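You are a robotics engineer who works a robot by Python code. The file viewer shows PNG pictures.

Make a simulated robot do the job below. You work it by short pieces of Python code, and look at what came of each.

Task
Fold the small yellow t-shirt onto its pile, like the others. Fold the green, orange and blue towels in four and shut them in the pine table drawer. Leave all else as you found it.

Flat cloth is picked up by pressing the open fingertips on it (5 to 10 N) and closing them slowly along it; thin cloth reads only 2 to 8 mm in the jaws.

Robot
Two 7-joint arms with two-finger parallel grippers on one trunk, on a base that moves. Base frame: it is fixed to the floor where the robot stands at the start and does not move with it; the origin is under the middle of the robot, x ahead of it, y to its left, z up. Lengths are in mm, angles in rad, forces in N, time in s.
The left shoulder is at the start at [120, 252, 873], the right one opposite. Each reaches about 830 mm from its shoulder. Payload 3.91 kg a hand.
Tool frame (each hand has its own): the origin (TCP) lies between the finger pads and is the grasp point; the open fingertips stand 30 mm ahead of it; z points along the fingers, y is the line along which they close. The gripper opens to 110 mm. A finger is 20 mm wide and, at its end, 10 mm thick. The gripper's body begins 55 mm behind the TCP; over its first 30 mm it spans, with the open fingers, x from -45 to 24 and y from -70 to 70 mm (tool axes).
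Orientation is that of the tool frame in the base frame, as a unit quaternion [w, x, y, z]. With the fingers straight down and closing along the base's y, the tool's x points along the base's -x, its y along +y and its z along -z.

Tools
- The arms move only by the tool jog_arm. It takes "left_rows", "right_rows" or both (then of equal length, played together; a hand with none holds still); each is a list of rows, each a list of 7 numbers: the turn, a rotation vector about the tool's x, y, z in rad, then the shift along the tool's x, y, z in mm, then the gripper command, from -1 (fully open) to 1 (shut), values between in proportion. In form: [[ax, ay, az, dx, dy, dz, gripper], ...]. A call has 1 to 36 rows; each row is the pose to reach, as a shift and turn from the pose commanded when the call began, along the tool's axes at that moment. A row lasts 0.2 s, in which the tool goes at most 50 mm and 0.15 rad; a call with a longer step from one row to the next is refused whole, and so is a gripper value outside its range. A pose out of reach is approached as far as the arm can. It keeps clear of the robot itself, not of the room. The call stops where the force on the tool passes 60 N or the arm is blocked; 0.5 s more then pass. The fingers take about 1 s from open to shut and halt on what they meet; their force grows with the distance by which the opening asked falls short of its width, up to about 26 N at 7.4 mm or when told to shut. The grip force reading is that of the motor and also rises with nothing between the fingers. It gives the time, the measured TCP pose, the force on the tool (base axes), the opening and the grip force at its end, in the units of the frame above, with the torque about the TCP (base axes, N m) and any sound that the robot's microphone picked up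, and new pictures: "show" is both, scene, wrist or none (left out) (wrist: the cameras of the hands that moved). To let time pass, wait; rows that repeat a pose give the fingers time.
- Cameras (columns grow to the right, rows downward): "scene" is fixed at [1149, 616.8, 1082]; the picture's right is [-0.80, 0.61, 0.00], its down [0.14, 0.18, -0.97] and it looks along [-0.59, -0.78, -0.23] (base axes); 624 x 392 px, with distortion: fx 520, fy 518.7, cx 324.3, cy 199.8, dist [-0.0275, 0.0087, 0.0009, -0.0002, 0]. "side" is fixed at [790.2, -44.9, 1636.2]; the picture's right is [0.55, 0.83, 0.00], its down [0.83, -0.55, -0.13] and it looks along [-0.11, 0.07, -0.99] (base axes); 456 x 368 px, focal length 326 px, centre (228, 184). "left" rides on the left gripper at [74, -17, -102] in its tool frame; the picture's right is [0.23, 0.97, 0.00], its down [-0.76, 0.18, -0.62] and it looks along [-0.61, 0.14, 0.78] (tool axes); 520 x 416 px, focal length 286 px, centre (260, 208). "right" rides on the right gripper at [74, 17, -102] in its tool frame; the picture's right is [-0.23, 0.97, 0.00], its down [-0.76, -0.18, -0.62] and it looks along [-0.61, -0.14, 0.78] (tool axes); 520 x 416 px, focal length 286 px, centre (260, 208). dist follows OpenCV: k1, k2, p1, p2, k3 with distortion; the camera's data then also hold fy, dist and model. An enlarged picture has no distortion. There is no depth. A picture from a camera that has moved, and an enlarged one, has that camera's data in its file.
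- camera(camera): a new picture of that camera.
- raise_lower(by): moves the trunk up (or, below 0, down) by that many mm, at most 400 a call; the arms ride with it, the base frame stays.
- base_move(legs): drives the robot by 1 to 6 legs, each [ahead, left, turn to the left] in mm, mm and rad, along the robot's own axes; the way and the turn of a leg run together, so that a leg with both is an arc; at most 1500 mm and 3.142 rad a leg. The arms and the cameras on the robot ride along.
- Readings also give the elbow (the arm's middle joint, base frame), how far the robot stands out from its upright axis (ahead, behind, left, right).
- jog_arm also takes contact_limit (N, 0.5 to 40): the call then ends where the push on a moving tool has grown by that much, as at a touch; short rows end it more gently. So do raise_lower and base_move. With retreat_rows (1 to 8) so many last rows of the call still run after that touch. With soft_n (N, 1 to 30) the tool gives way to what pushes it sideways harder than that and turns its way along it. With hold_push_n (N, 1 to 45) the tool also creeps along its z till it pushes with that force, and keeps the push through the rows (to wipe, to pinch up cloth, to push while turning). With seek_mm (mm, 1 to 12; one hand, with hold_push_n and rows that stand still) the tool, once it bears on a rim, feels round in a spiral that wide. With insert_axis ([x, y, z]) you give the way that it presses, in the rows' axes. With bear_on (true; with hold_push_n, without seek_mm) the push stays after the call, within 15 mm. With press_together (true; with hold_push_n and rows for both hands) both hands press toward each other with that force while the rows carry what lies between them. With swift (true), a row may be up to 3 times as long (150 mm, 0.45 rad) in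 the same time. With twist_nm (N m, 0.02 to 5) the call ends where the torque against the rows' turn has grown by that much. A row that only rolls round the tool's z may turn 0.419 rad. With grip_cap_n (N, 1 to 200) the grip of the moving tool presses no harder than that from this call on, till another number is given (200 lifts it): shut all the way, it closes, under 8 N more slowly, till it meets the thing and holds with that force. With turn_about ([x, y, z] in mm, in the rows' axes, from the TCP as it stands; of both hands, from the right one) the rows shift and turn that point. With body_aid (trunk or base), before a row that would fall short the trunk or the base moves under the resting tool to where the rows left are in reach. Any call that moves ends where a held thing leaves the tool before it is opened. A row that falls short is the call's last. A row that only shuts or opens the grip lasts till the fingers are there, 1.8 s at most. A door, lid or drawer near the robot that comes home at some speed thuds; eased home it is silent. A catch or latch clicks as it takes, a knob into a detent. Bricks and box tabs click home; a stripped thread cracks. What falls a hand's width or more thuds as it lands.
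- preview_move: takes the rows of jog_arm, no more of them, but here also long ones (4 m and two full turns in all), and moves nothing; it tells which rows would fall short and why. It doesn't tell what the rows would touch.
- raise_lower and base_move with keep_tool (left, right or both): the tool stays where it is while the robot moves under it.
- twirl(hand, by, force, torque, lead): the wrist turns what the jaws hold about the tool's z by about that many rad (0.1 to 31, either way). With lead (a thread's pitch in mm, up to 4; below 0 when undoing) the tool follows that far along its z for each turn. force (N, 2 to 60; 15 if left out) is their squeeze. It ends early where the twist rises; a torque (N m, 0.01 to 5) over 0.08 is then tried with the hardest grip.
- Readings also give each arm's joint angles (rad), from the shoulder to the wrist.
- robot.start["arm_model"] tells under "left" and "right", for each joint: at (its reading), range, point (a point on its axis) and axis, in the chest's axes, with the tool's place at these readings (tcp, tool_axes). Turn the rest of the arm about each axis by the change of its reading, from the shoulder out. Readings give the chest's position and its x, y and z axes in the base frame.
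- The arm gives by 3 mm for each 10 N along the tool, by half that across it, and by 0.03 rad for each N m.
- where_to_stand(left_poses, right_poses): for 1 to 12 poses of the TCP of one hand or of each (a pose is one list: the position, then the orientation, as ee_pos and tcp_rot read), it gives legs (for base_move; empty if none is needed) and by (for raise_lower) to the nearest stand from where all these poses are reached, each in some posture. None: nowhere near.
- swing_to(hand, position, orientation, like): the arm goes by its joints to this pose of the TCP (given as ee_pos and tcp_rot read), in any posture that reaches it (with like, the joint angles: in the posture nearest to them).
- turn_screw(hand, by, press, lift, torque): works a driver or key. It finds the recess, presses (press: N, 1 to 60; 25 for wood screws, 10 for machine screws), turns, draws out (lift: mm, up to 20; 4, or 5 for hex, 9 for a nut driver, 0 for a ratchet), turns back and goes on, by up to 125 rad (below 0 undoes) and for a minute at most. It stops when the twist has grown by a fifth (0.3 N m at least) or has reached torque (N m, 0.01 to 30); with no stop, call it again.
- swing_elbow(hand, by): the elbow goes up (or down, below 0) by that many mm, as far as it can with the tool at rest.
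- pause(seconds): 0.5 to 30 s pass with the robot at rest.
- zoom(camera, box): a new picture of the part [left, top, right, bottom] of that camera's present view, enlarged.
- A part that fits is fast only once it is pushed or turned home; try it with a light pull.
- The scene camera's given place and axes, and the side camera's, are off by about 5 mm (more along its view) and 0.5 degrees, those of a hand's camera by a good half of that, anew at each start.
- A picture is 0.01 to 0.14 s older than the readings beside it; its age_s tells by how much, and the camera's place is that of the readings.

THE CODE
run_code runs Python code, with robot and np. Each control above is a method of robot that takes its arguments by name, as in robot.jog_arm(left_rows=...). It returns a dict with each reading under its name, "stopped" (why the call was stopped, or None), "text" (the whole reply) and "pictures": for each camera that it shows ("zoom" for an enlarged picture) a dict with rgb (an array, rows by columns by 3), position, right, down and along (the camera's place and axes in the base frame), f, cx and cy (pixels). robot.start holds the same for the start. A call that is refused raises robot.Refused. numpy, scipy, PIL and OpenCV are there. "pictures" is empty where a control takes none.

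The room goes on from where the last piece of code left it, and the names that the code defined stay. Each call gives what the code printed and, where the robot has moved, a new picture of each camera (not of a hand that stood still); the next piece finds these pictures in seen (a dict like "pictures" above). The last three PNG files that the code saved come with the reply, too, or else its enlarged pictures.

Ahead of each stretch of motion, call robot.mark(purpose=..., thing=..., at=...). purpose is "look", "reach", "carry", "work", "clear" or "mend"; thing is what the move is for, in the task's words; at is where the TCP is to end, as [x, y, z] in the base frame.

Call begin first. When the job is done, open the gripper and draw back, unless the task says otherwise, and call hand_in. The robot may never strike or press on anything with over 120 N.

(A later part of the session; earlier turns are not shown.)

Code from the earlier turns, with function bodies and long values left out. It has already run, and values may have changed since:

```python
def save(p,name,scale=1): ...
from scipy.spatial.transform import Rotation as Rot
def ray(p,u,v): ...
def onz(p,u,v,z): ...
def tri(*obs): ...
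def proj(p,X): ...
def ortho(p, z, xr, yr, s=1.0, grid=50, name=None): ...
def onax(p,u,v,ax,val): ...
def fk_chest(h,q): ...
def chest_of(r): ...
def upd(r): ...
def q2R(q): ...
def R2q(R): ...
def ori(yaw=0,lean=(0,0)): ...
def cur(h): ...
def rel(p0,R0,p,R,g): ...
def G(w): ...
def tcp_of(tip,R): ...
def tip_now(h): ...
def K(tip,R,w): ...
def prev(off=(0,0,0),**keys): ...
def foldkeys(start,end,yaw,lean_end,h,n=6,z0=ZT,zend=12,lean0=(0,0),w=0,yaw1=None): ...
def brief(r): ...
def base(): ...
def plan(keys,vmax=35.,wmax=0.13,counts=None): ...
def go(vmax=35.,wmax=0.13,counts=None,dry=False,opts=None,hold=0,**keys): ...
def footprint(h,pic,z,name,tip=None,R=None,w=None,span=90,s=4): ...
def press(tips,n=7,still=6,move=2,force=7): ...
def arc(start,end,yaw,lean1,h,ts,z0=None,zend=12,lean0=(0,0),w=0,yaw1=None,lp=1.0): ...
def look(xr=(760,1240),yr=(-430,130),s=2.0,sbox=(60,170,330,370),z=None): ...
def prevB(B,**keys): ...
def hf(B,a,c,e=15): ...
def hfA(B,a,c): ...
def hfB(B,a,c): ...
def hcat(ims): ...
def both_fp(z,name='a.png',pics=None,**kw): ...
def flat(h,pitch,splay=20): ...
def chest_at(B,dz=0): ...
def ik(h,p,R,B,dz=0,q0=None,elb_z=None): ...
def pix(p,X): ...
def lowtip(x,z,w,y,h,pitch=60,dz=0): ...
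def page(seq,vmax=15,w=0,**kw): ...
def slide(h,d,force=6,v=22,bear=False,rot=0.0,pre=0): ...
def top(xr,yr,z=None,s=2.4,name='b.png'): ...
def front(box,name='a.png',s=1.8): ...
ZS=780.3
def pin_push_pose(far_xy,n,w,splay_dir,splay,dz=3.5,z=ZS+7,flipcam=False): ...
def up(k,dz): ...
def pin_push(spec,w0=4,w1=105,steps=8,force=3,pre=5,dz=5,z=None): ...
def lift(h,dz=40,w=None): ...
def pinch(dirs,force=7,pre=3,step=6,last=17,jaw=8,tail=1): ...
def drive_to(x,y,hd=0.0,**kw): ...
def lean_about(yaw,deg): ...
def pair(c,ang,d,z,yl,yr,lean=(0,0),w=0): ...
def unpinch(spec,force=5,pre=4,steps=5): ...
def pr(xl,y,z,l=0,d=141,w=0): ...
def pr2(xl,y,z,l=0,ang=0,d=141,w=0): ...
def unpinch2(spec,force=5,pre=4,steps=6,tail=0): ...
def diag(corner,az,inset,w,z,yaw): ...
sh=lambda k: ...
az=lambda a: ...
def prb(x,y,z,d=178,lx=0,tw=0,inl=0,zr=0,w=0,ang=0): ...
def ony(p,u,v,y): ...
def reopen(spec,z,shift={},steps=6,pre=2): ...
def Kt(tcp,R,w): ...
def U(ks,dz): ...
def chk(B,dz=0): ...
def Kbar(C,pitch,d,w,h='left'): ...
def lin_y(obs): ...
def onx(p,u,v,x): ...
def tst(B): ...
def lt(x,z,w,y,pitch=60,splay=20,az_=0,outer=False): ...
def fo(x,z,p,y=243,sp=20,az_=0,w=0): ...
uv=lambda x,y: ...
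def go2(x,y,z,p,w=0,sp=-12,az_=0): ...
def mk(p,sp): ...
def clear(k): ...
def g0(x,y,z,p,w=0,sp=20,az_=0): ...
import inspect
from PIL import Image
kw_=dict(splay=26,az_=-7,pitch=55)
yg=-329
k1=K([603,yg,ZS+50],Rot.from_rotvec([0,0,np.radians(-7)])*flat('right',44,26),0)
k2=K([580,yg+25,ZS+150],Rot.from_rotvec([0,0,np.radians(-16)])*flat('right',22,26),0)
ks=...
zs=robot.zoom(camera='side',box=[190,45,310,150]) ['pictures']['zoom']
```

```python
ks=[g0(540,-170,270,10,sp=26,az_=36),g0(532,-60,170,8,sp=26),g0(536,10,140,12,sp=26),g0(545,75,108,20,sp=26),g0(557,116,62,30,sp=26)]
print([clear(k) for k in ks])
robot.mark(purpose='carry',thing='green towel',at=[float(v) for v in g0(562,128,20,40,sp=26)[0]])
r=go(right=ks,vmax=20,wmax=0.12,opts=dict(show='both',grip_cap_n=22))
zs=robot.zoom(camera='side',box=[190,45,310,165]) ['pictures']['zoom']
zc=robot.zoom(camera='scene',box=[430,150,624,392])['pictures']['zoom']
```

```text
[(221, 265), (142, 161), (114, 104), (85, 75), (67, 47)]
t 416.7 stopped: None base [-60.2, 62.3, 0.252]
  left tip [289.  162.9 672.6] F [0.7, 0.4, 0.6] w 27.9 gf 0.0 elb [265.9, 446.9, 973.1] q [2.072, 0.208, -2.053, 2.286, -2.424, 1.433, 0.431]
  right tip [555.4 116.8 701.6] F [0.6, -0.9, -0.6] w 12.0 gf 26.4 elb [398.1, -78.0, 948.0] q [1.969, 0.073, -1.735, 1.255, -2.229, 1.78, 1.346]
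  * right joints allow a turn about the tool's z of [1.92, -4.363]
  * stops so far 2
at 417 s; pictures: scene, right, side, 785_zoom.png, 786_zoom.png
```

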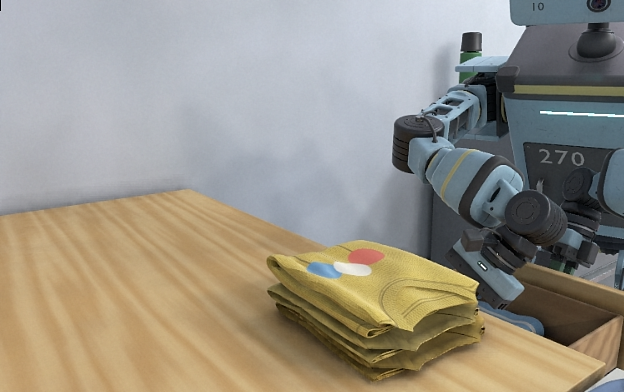

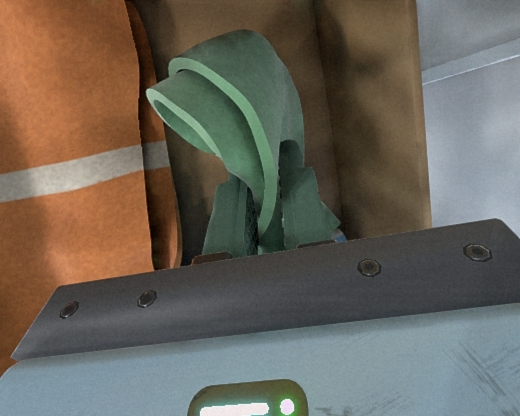

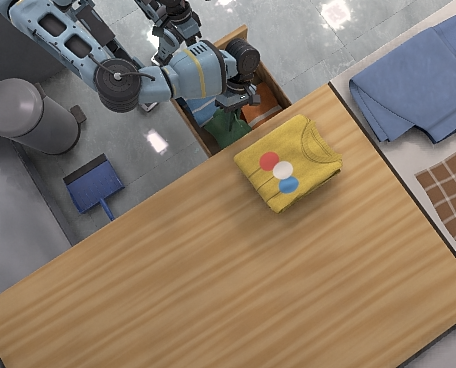

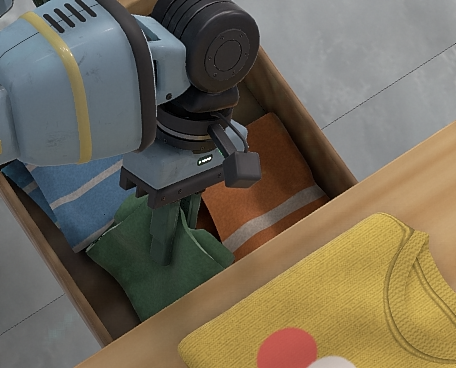

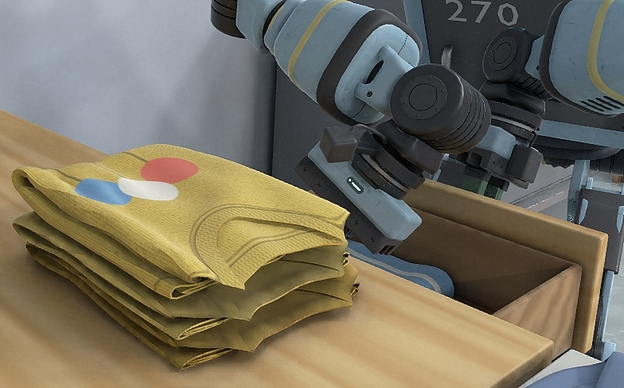

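```python
zs=robot.zoom(camera='side',box=[195,85,275,150]) ['pictures']['zoom']
ortho(zs,650,(440,620),(20,220),4,name='dr.png')
z1=robot.zoom(camera='right',box=[130,10,400,280])['pictures']['zoom']
Image.fromarray(z1['rgb']).resize((1040,int(1040*z1['rgb'].shape[0]/z1['rgb'].shape[1]))).save('z1.png')
R2=r['pictures']['right']
for uv in [(302,105),(305,140),(340,222),(330,150),(333,228)]: print(uv,onz(R2,*uv,645),onz(R2,*uv,660))
```

```text
(302, 105) [587.06587318  47.62398941 645.        ] [585.20777406  57.45947573 660.        ]
(305, 140) [560.7450908  50.2162181 645.       ] [560.89416878  59.85402556 660.        ]
(340, 222) [486.48729405  29.20640229 645.        ] [492.29914249  40.44638178 660.        ]
(330, 150) [548.62257636  28.18146799 645.        ] [549.69609621  39.49960719 660.        ]
(333, 228) [483.48105691  37.30246937 645.        ] [489.52215578  47.92505686 660.        ]
at 417 s; pictures: dr.png, z1.png
```

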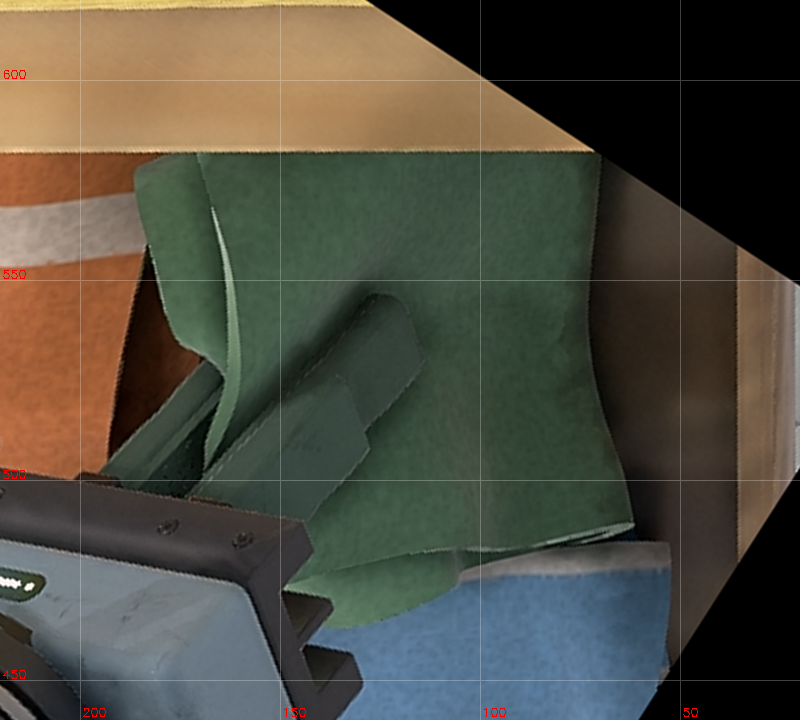

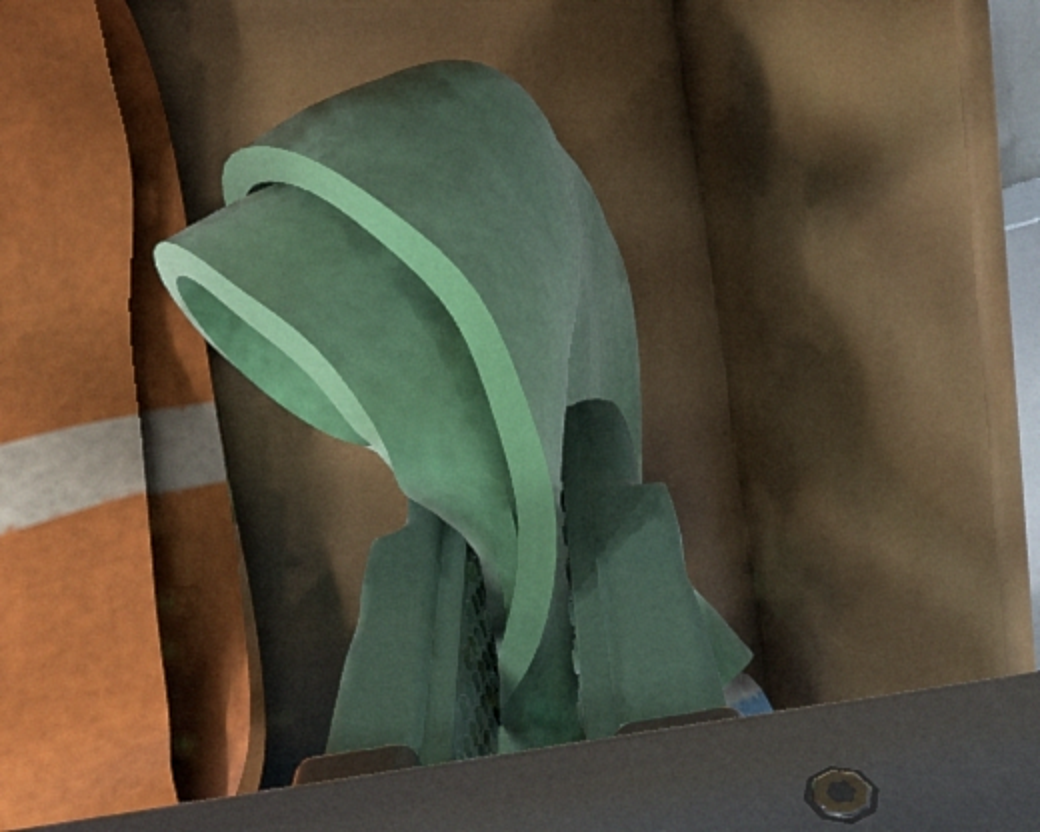

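```python
ks=[g0(559,124,40,37,sp=26),g0(560,127,21,44,sp=26)]
print([clear(k) for k in ks])
r=go(right=ks,counts=[3,3],opts=dict(show='both',grip_cap_n=22,contact_limit=6))
zs=robot.zoom(camera='side',box=[195,85,275,150]) ['pictures']['zoom']
ortho(zs,655,(440,620),(20,220),4,name='dr.png')
z1=robot.zoom(camera='right',box=[110,10,420,280])['pictures']['zoom']
Image.fromarray(z1['rgb']).resize((1040,int(1040*z1['rgb'].shape[0]/z1['rgb'].shape[1]))).save('z1.png')
```

```text
[(65, 20), (64, 15)]
t 419.0 stopped: None base [-60.2, 62.3, 0.252]
  left tip [288.9 163.  672.6] F [0.6, 0.2, 0.7] w 27.9 gf 0.0 elb [265.9, 446.9, 973.1] q [2.072, 0.208, -2.053, 2.286, -2.424, 1.435, 0.431]
  right tip [560.3 126.5 661.9] F [0.7, -1.0, 0.2] w 12.0 gf 26.5 elb [356.9, -2.0, 917.8] q [1.878, -0.183, -1.871, 0.806, -2.271, 1.784, 1.164]
  * right joints allow a turn about the tool's z of [1.92, -4.189]
  * stops so far 2
at 419 s; pictures: scene, right, side, dr.png, z1.png
```

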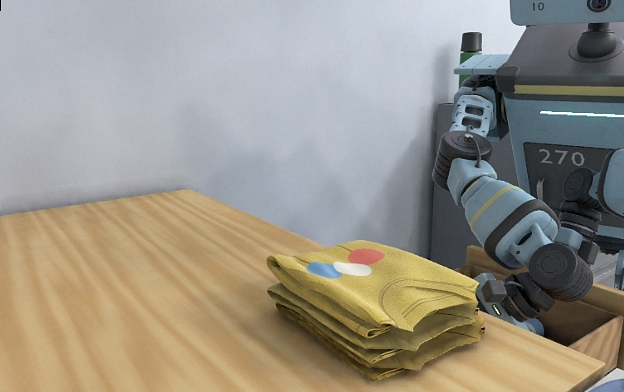

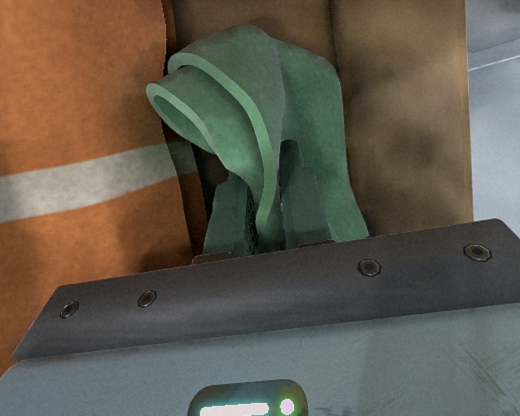

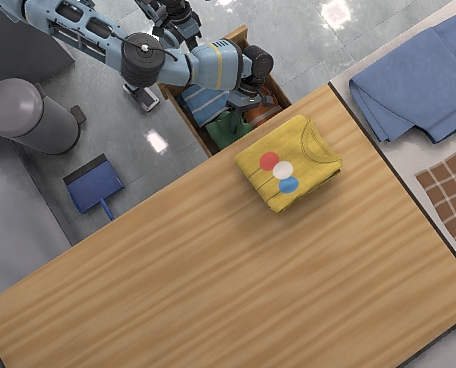

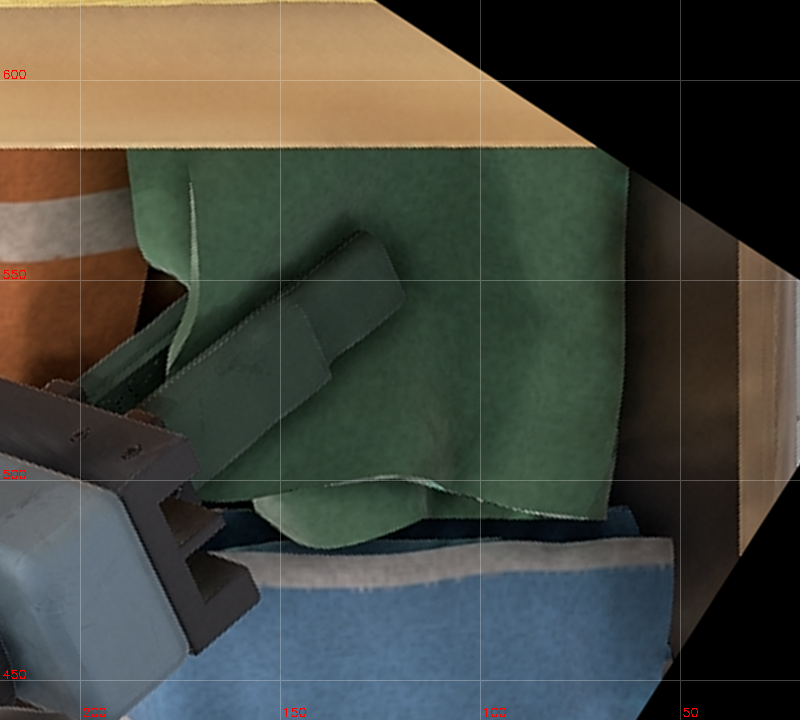

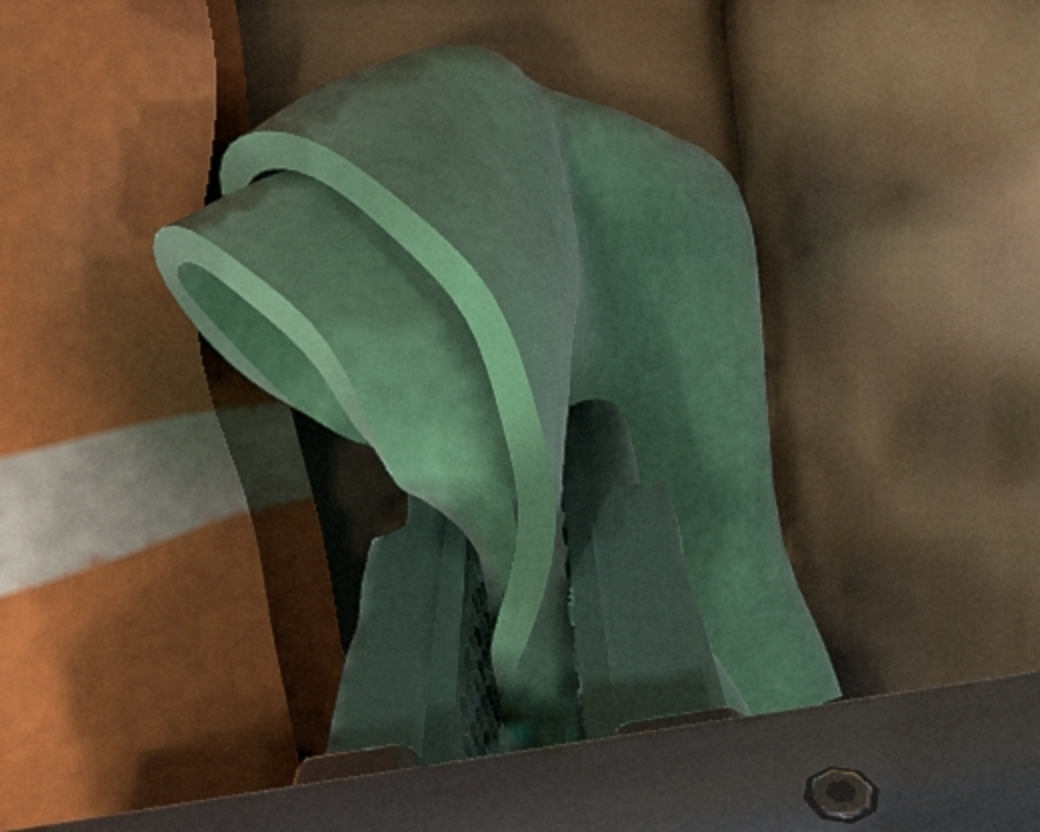

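```python
zs=robot.zoom(camera='side',box=[198,95,262,147]) ['pictures']['zoom']
a=zs['rgb'].astype(float); a=np.clip((a/255)**0.7*255*1.15,0,255).astype('uint8')
Image.fromarray(a).resize((1140,920),Image.LANCZOS).save('zs.png')
```

```text
at 419 s; pictures: zs.png
```

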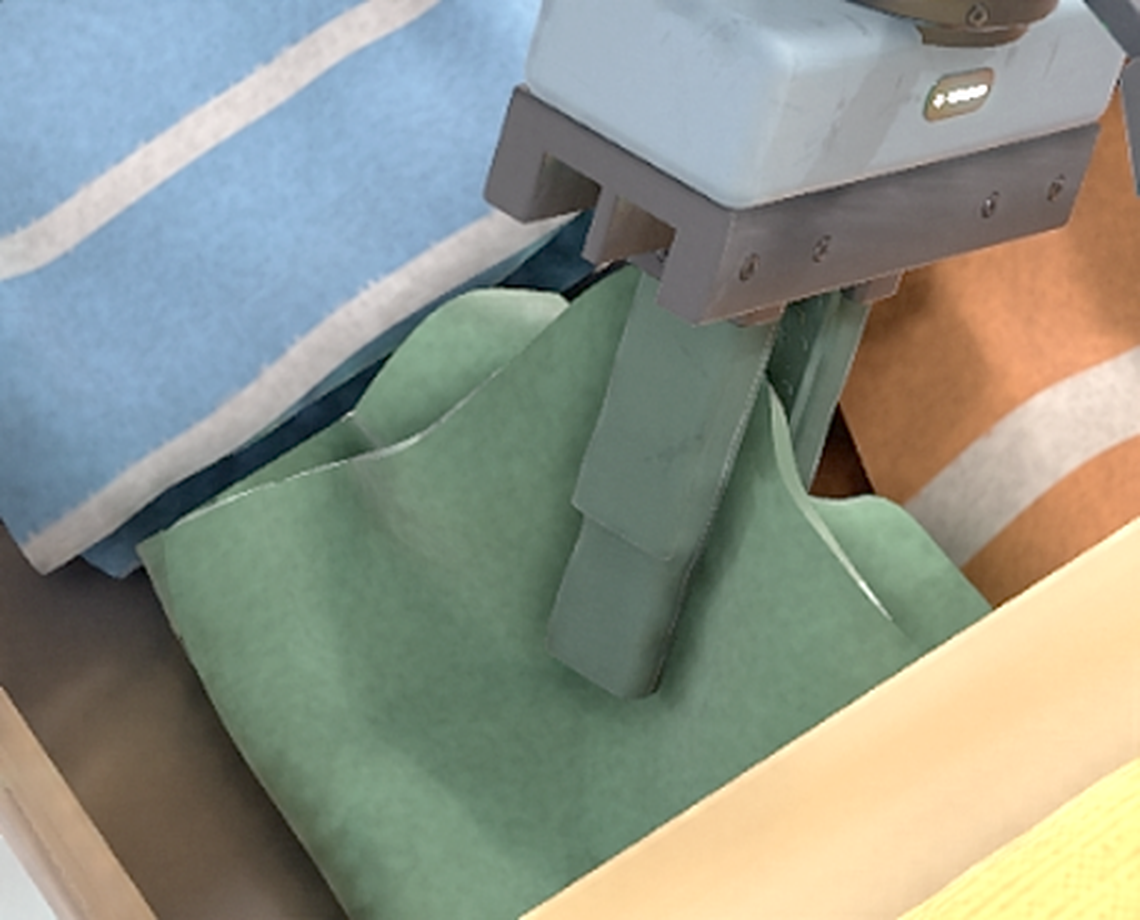

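```python
ks=[g0(560,120,28,44,w=32,sp=26),g0(546,146,45,41,w=34,sp=26),g0(530,170,74,33,w=34,sp=26),g0(522,150,150,18,w=30,sp=26)]
print([clear(k) for k in ks])
robot.mark(purpose='clear',thing='green towel',at=[float(v) for v in ks[-1][0]])
r=go(right=ks,counts=[3,4,4,4],opts=dict(show='both'))
zs=robot.zoom(camera='side',box=[195,85,275,150]) ['pictures']['zoom']
ortho(zs,655,(440,620),(20,220),4,name='dr.png')
R2=r['pictures']['right']
a=R2['rgb'].astype(float); a=np.clip((a/255)**0.8*255*1.1,0,255).astype('uint8')
Image.fromarray(a).resize((1040,832),Image.LANCZOS).save('z1.png')
```

```text
[(64, 15), (78, 30), (94, 68), (127, 118)]
t 422.5 stopped: None base [-60.2, 62.2, 0.252]
  left tip [289.  163.  672.6] F [0.2, 0.3, 0.5] w 27.9 gf 0.1 elb [266.0, 448.1, 972.9] q [2.073, 0.208, -2.053, 2.288, -2.423, 1.435, 0.431]
  right tip [522.3 149.8 790.5] F [0.4, -1.1, 0.0] w 29.3 gf 0.0 elb [410.8, -96.9, 1005.1] q [2.136, 0.14, -1.646, 1.506, -2.054, 1.796, 1.511]
  * right joints allow a turn about the tool's z of [1.571, -4.538]
  * stops so far 2
at 422 s; pictures: scene, right, side, dr.png, z1.png
```

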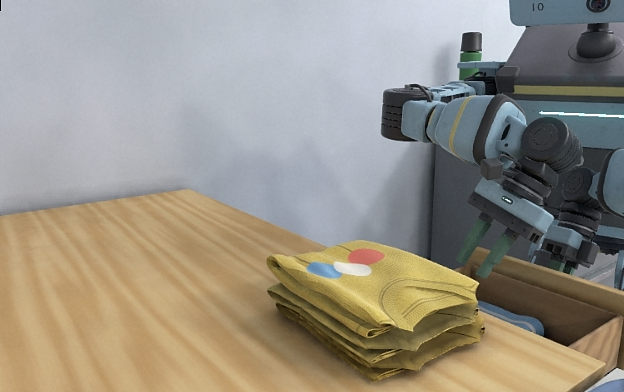

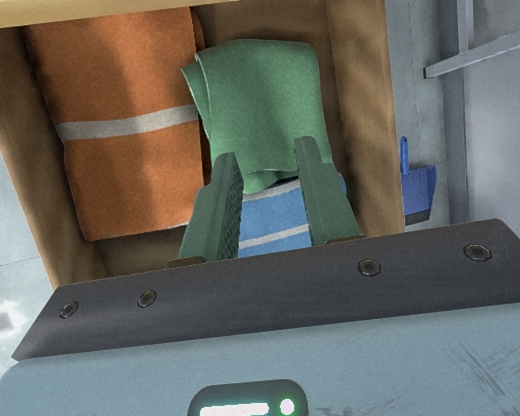

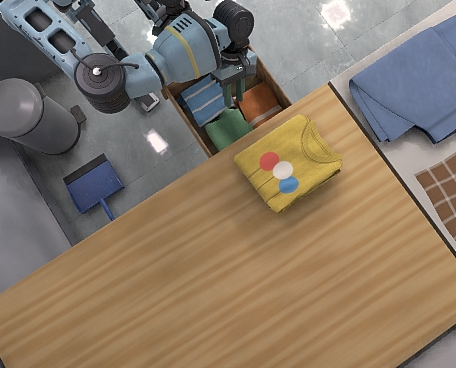

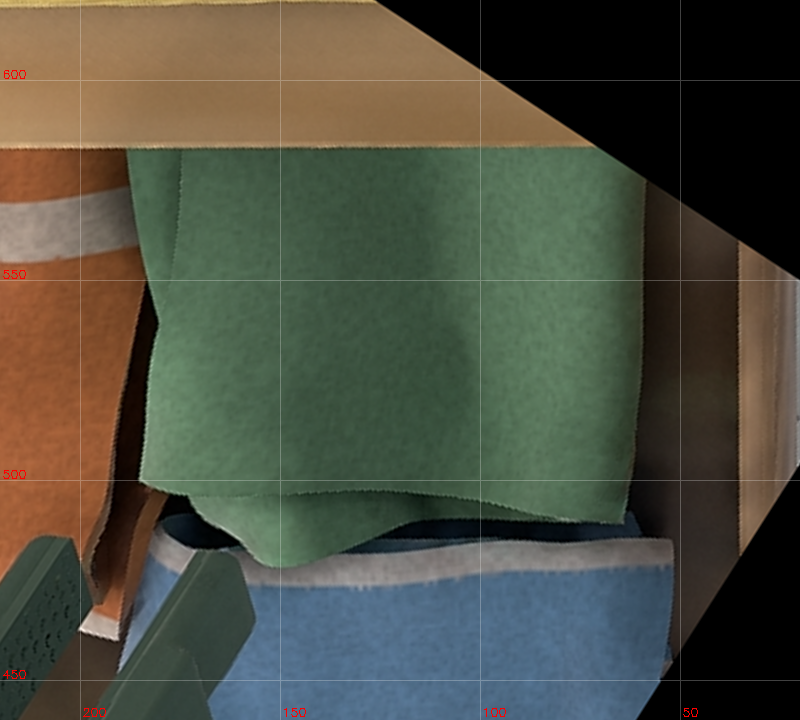

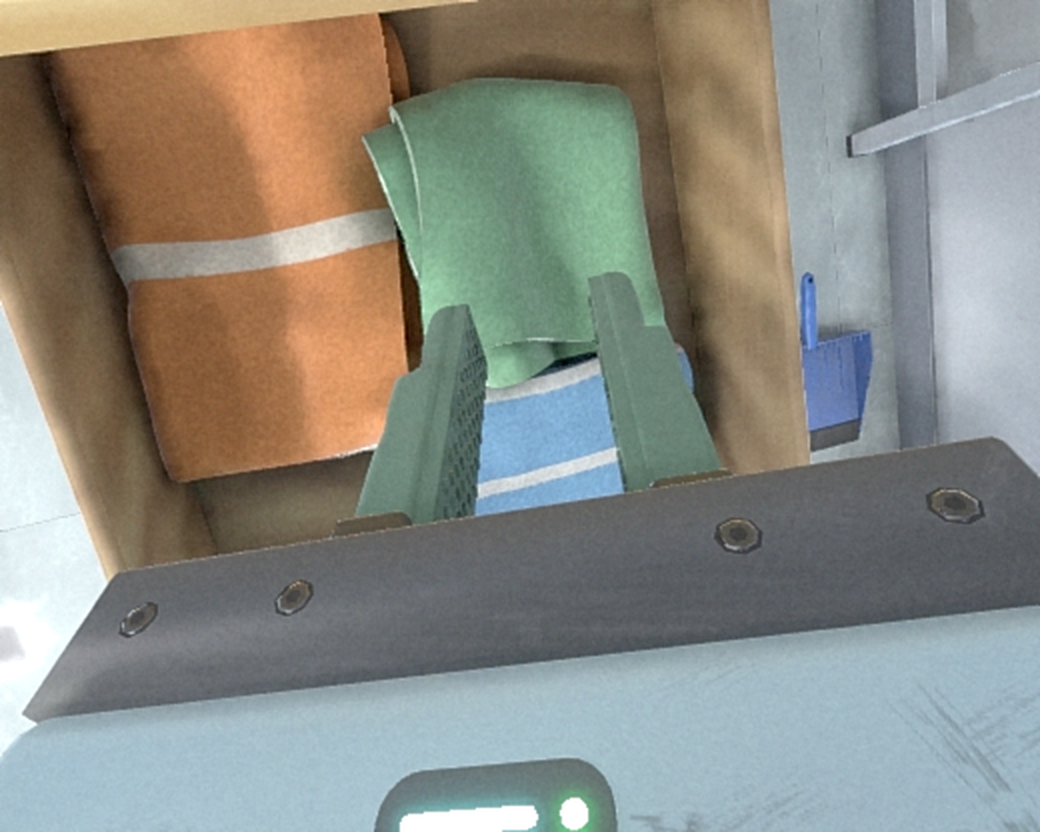

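```python
def br(p,name,s=2,g=0.75):
    a=p['rgb'].astype(float); a=np.clip((a/255)**g*255*1.1,0,255).astype('uint8')
    Image.fromarray(a).resize((a.shape[1]*s,a.shape[0]*s),Image.LANCZOS).save(name)
z1=robot.zoom(camera='right',box=[160,25,360,215])['pictures']['zoom']; br(z1,'z1.png')
z2=robot.zoom(camera='right',box=[225,140,325,215])['pictures']['zoom']; br(z2,'z2.png')
zs=robot.zoom(camera='side',box=[198,95,262,147]) ['pictures']['zoom']; br(zs,'zs.png')
```

```text
at 422 s; pictures: z1.png, z2.png, zs.png
```

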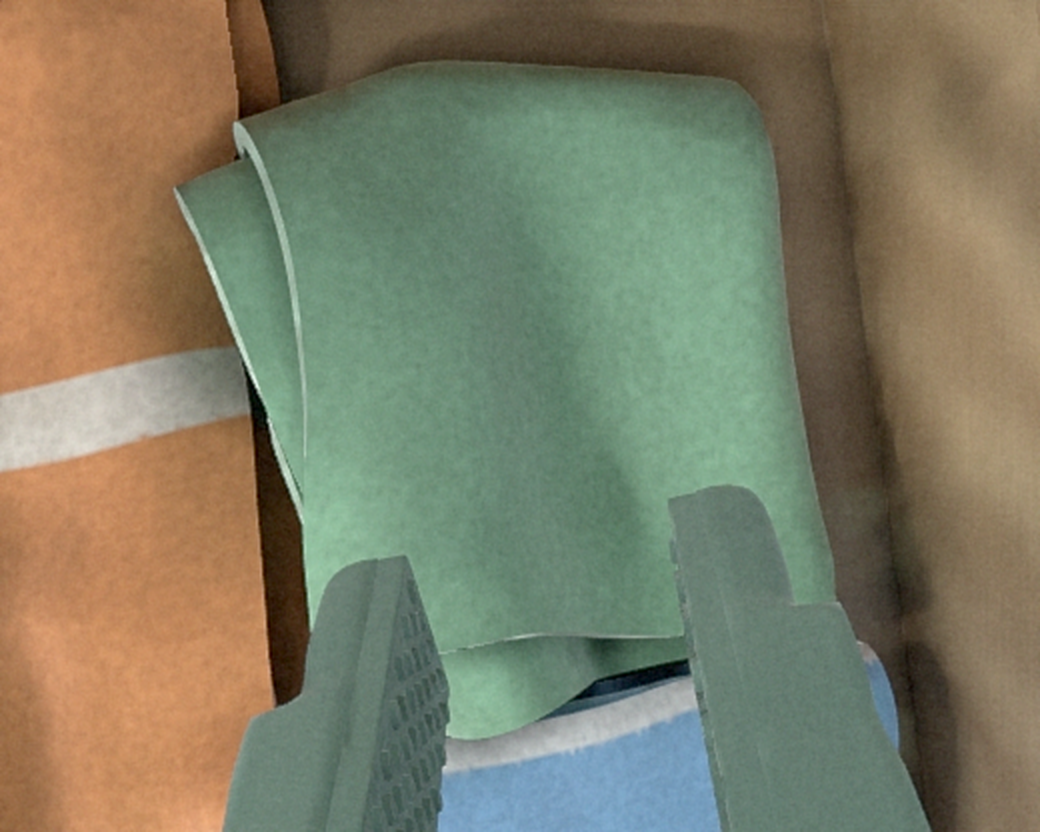

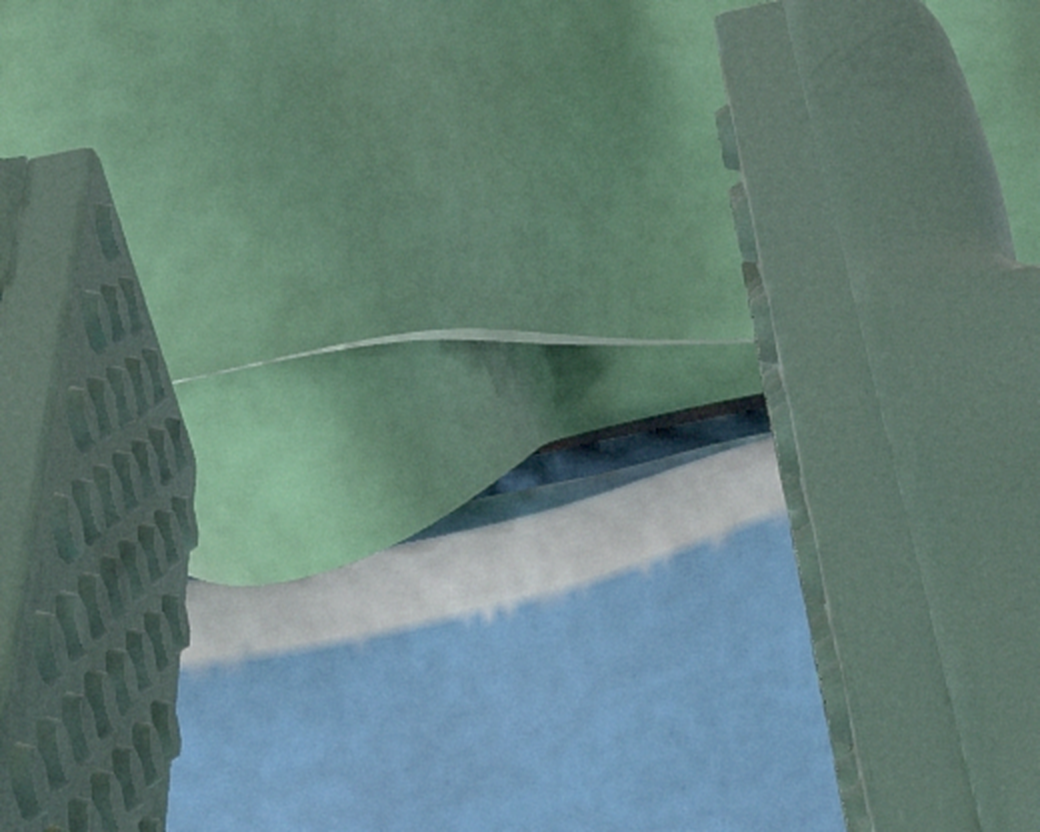

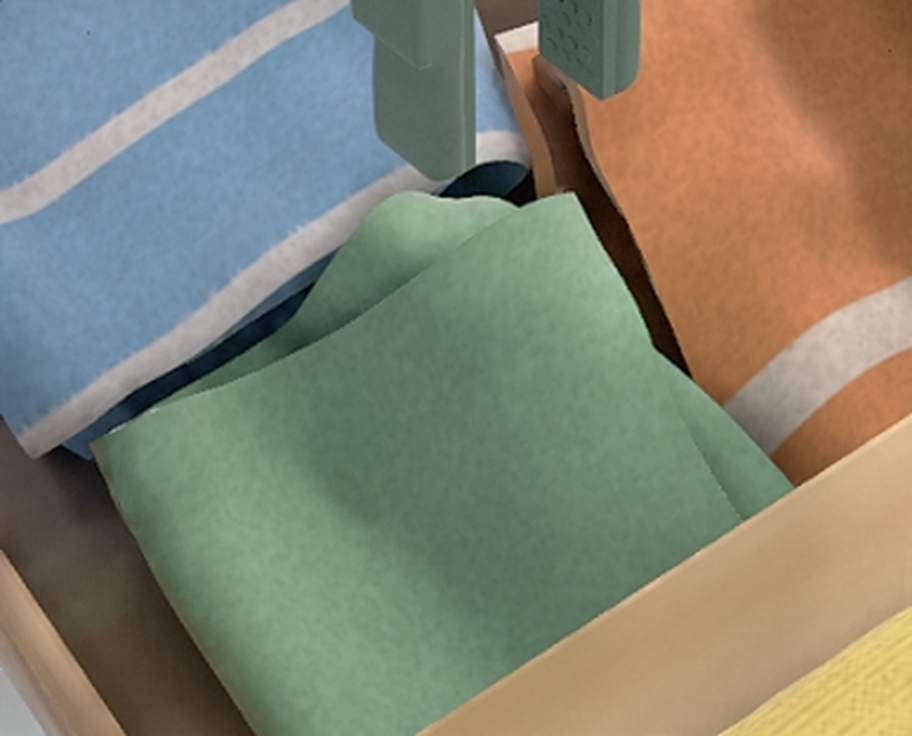

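```python
print(np.round(z1['position']))
for nm,uv in [('far back corner',(755,100)),('far mid',(795,350)),('far front',(833,590)),('wall base1',(830,80)),('wall base2',(872,380)),('wall base3',(905,640)),('outer crease corner',(236,125)),('inner crease corner',(176,188)),('crease mid',(450,62)),('edge cross',(303,520)),('bulge',(470,738)),('orange edge',(250,400)),('orange low edge',(275,90))]:
    print(nm,[np.round(onz(z1,uv[0]/2,uv[1]/2,z))[:2] for z in (640,660,680)])
for nm,uv in [('near free corner',(577,193)),('bulge',(415,192)),('edge cross',(655,345)),('far front',(92,443)),('blue corner',(25,455))]:
    print(nm,[np.round(onz(zs,uv[0]/2,uv[1]/2,z))[:2] for z in (640,660,680,700)])
print('blue corner in z1',[np.round(onz(z1,870/2,648/2,z))[:2] for z in (640,660,680)])
print(tri((z1,470/2,738/2),(zs,415/2,192/2)),tri((z1,303/2,520/2),(zs,655/2,345/2)),tri((z1,870/2,648/2),(zs,25/2,455/2)))
```

```text
[529. 179. 940.]
far back corner [array([616.,  40.]), array([611.,  49.]), array([605.,  58.])]
far mid [array([559.,  39.]), array([557.,  49.]), array([555.,  58.])]
far front [array([500.,  39.]), array([502.,  48.]), array([504.,  58.])]
wall base1 [array([618.,  20.]), array([612.,  31.]), array([606.,  42.])]
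wall base2 [array([549.,  20.]), array([548.,  31.]), array([546.,  42.])]
wall base3 [array([483.,  21.]), array([487.,  32.]), array([490.,  42.])]
outer crease corner [array([627., 160.]), array([621., 161.]), array([614., 162.])]
inner crease corner [array([617., 175.]), array([611., 176.]), array([605., 176.])]
crease mid [array([634., 110.]), array([627., 115.]), array([620., 119.])]
edge cross [array([543., 165.]), array([542., 166.]), array([541., 167.])]
bulge [array([485., 138.]), array([488., 141.]), array([490., 143.])]
orange edge [array([571., 171.]), array([568., 171.]), array([565., 172.])]
orange low edge [array([633., 150.]), array([626., 152.]), array([619., 154.])]
near free corner [array([496., 189.]), array([502., 185.]), array([508., 180.]), array([514., 175.])]
bulge [array([476., 159.]), array([482., 155.]), array([488., 151.]), array([495., 147.])]
edge cross [array([535., 184.]), array([540., 180.]), array([545., 175.]), array([550., 170.])]
far front [array([485.,  67.]), array([491.,  64.]), array([497.,  62.]), array([503.,  60.])]
blue corner [array([479.,  53.]), array([485.,  51.]), array([491.,  49.]), array([497.,  47.])]
blue corner in z1 [array([484.,  31.]), array([487.,  41.]), array([490.,  51.])]
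(array([494.1, 146.4, 700.3]), [0.6, 0.6]) (array([543.7, 170.5, 685.8]), [4.4, 4.4]) (array([489.5,  49.1, 675.9]), [0.5, 0.5])
at 422 s; pictures: none, as the robot has not moved
```

```python
ka=g0(538,120,80,11,w=26,sp=26); kb=g0(553,108,23,7,w=26,sp=26); ke=g0(565,87,14,7,w=26,sp=26)
print([clear(k) for k in (ka,kb,ke)],prev(right=[ka,kb,ke]))
robot.mark(purpose='work',thing='green towel',at=[float(v) for v in ke[0]])
r=go(right=[ka,kb],counts=[3,4],opts=dict(show='none'))
r=slide('right',(12,-21),force=3,v=7,pre=4)
zs=robot.zoom(camera='side',box=[198,95,262,147]) ['pictures']['zoom']; br(zs,'zs.png')
R2=robot.camera(camera='right')['pictures']['right']; br(R2,'z1.png')
```

```text
[(87, 77), (71, 31), (59, 17)] every row is in reach
t 424.2 stopped: None base [-60.2, 62.2, 0.252]
  left tip [288.9 162.8 672.7] F [0.6, 0.4, 0.4] w 27.9 gf 0.1 elb [266.0, 447.0, 973.1] q [2.073, 0.208, -2.053, 2.288, -2.423, 1.435, 0.431]
  right tip [552.6 108.  662.6] F [0.1, -1.0, 1.4] w 26.2 gf 0.1 elb [405.9, -162.1, 935.0] q [1.922, 0.326, -1.712, 1.534, -2.274, 1.45, 1.557]
  * right joints allow a turn about the tool's z of [1.92, -4.712]
  * stops so far 2
t 426.2 stopped: None base [-60.2, 62.3, 0.252]
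  left tip [288.9 162.9 672.6] F [0.4, 0.4, 0.3] w 27.9 gf 0.1 elb [266.0, 447.0, 973.1] q [2.073, 0.208, -2.053, 2.288, -2.423, 1.435, 0.431]
  right tip [564.6  86.8 663.1] F [-0.2, -0.4, 0.8] w 26.5 gf 0.3 elb [406.1, -181.0, 936.9] q [1.923, 0.384, -1.709, 1.552, -2.276, 1.426, 1.524]
  * right joints allow a turn about the tool's z of [1.92, -4.712]
  * stops so far 2
at 426 s; pictures: scene, right, side, zs.png, z1.png
```

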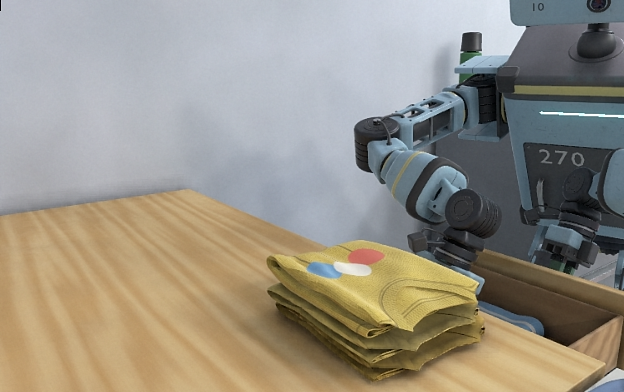

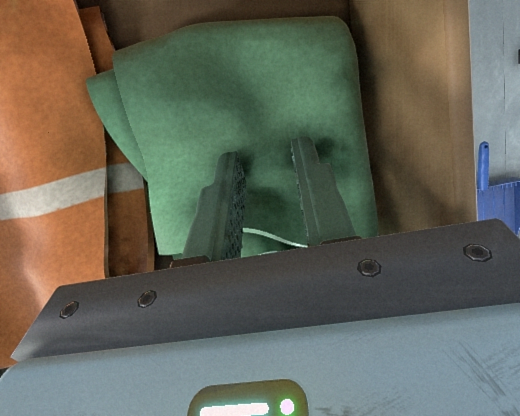

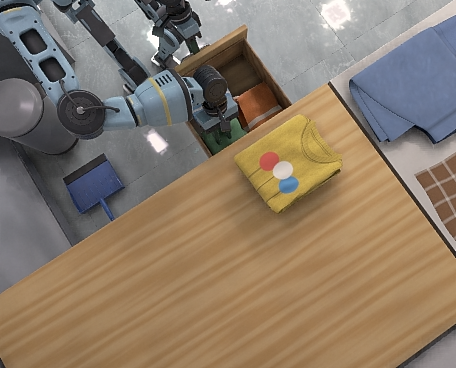

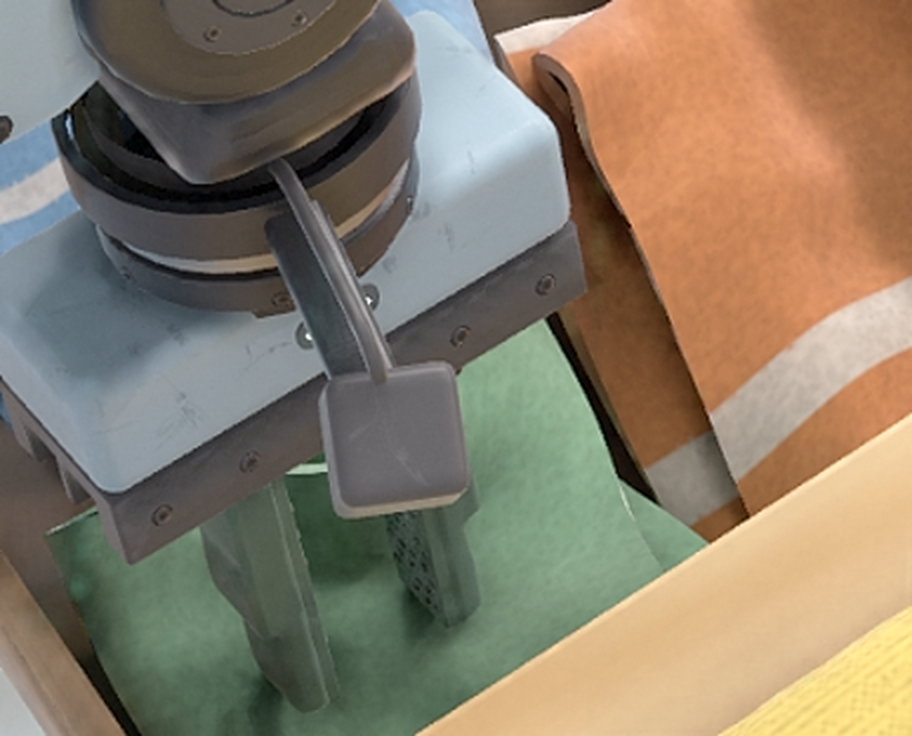

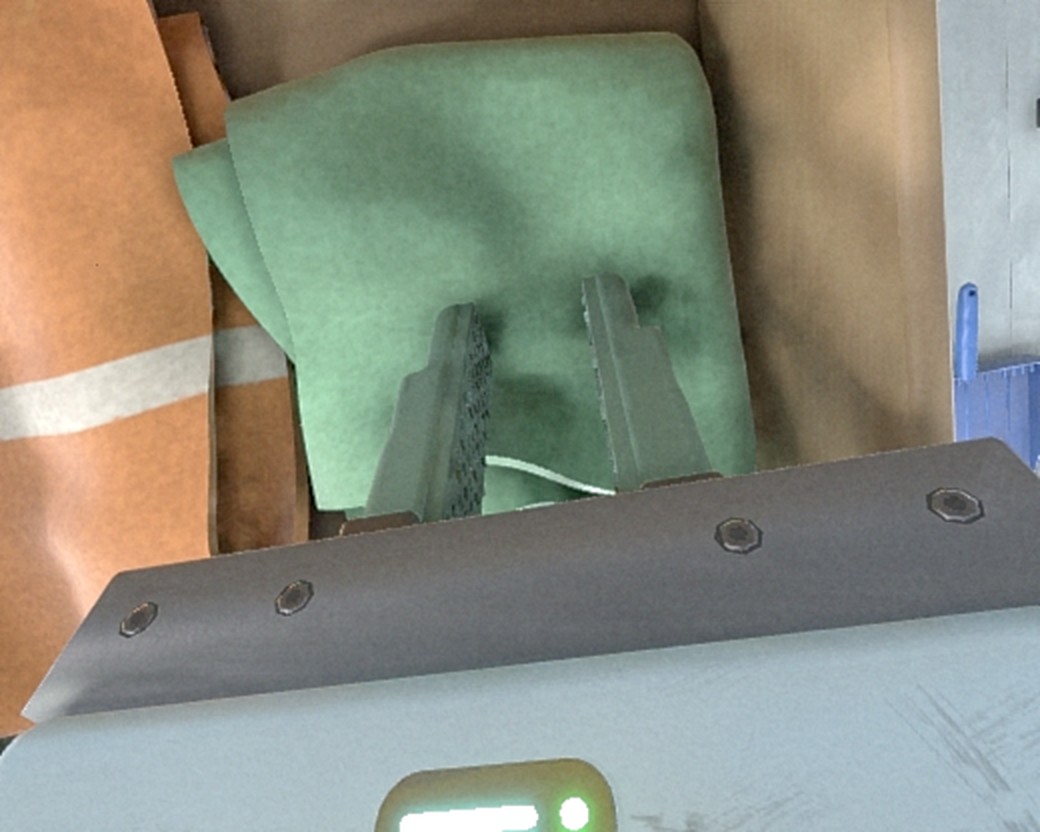

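```python
ka=g0(553,88,60,7,w=30,sp=26); kb=g0(500,60,170,5,w=50,sp=24,az_=6)
print([clear(k) for k in (ka,kb)])
robot.mark(purpose='clear',thing='green towel',at=[float(v) for v in kb[0]])
r=go(right=[ka,kb],counts=[3,5],opts=dict(show='both'))
z1=robot.zoom(camera='right',box=[110,0,370,208])['pictures']['zoom']; br(z1,'z1.png')
zs=robot.zoom(camera='side',box=[195,95,262,152]) ['pictures']['zoom']; br(zs,'zs.png')
```

```text
[(71, 62), (168, 148)]
t 428.3 stopped: None base [-60.2, 62.2, 0.252]
  left tip [288.9 162.9 672.5] F [0.7, 0.2, 0.6] w 27.9 gf 0.0 elb [266.0, 447.0, 973.1] q [2.072, 0.208, -2.053, 2.286, -2.424, 1.433, 0.431]
  right tip [499.2  59.9 809.8] F [0.8, -1.1, -0.6] w 50.4 gf 0.0 elb [408.0, -240.2, 1008.1] q [2.128, 0.569, -1.55, 1.99, -2.032, 1.663, 1.527]
  * right joints allow a turn about the tool's z of [1.745, -4.712]
  * stops so far 2
at 428 s; pictures: scene, right, side, z1.png, zs.png
```

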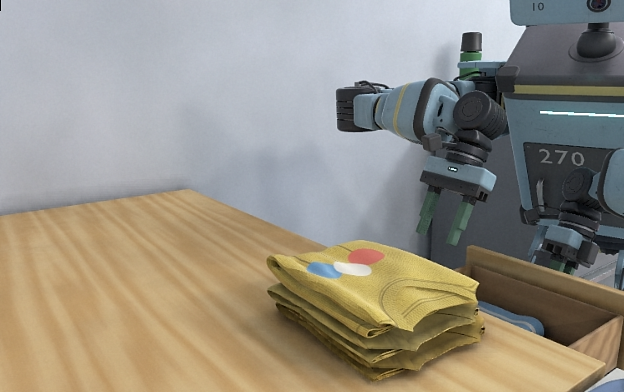

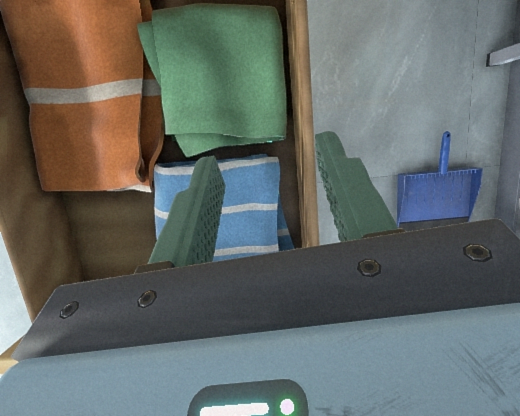

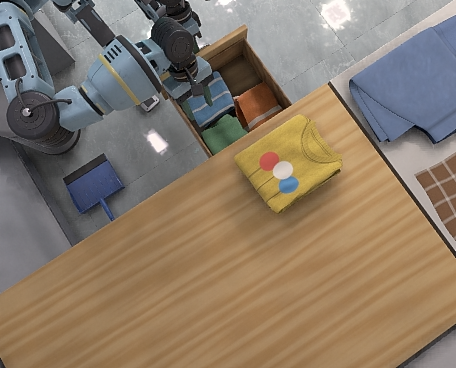

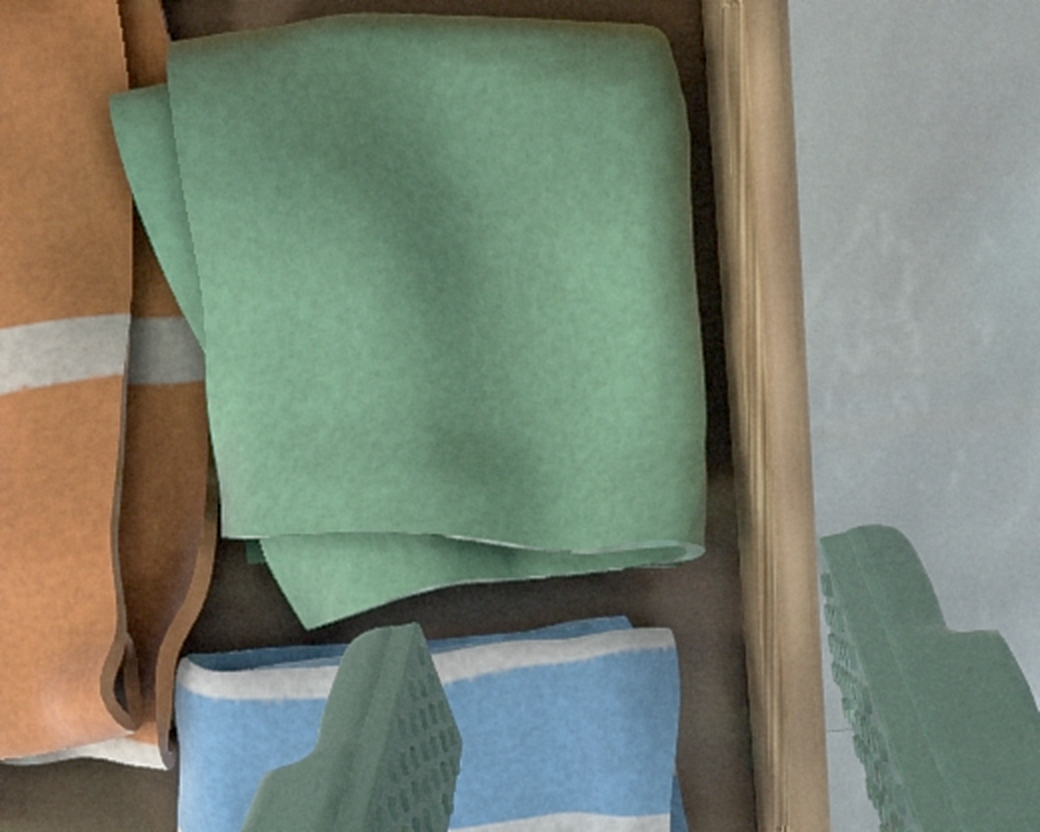

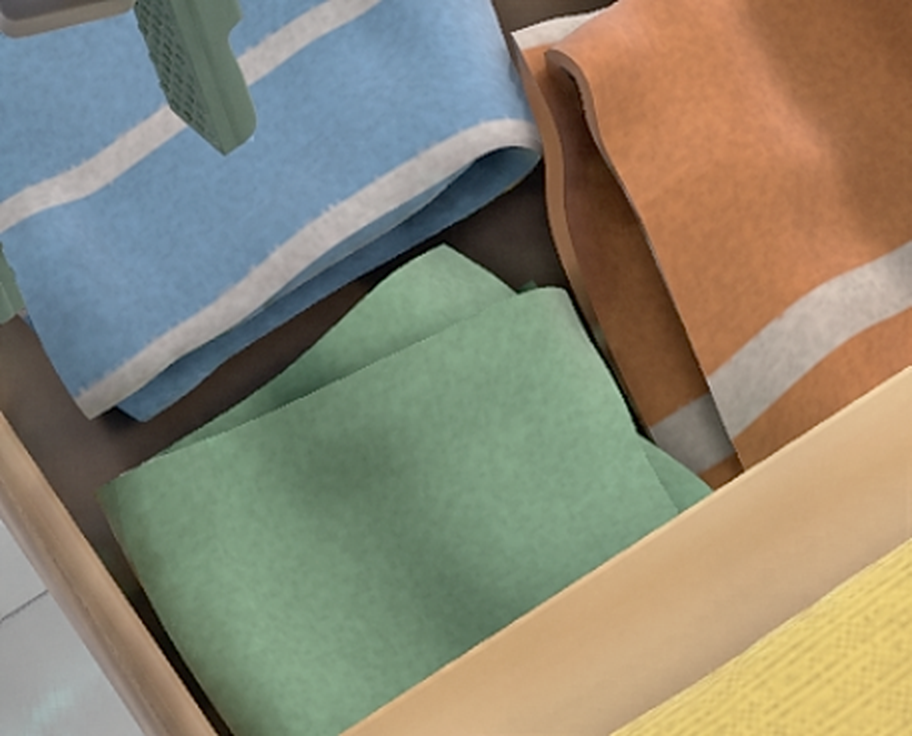

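```python
kp1=g0(465,-20,200,6,w=80,sp=23,az_=16); kp=g0(420,-120,230,8,w=100,sp=22,az_=30)
L=[Kbar([283,163,683],27,13,0),Kbar([350,163,683],35,14,0),Kbar([450,163,683],45,15,0),Kbar([552,163,683],45,15,0)]
print(prev(left=L+[Kbar([584,163,683],45,15,0)],right=[kp1,kp,kp,kp,kp]))
robot.mark(purpose='work',thing='pine table drawer',at=[float(v) for v in Kbar([581,163,683],45,15,0)[0]])
r=go(left=L,right=[kp1,kp,kp,kp],counts=[5,5,5,6],opts=dict(show='both',grip_cap_n=22))
```

```text
every row is in reach
t 433.5 stopped: None base [-60.2, 62.3, 0.252]
  left tip [557.9 160.3 673.7] F [-10.4, -1.3, 5.7] w 9.8 gf 20.9 elb [281.1, 403.0, 977.1] q [2.082, 0.068, -2.054, 1.489, -2.543, 0.974, 0.133]
  right tip [ 420.8 -119.8  870.6] F [0.3, -0.6, -0.6] w 100.4 gf 0.0 elb [275.9, -436.0, 1032.1] q [2.217, 1.293, -1.401, 2.498, -1.777, 1.56, 0.895]
  * left joints allow a turn about the tool's z of [1.571, -3.316]
  * right joints allow a turn about the tool's z of [2.094, -3.84]
  * stops so far 2
at 434 s; pictures: scene, right, left, side
```

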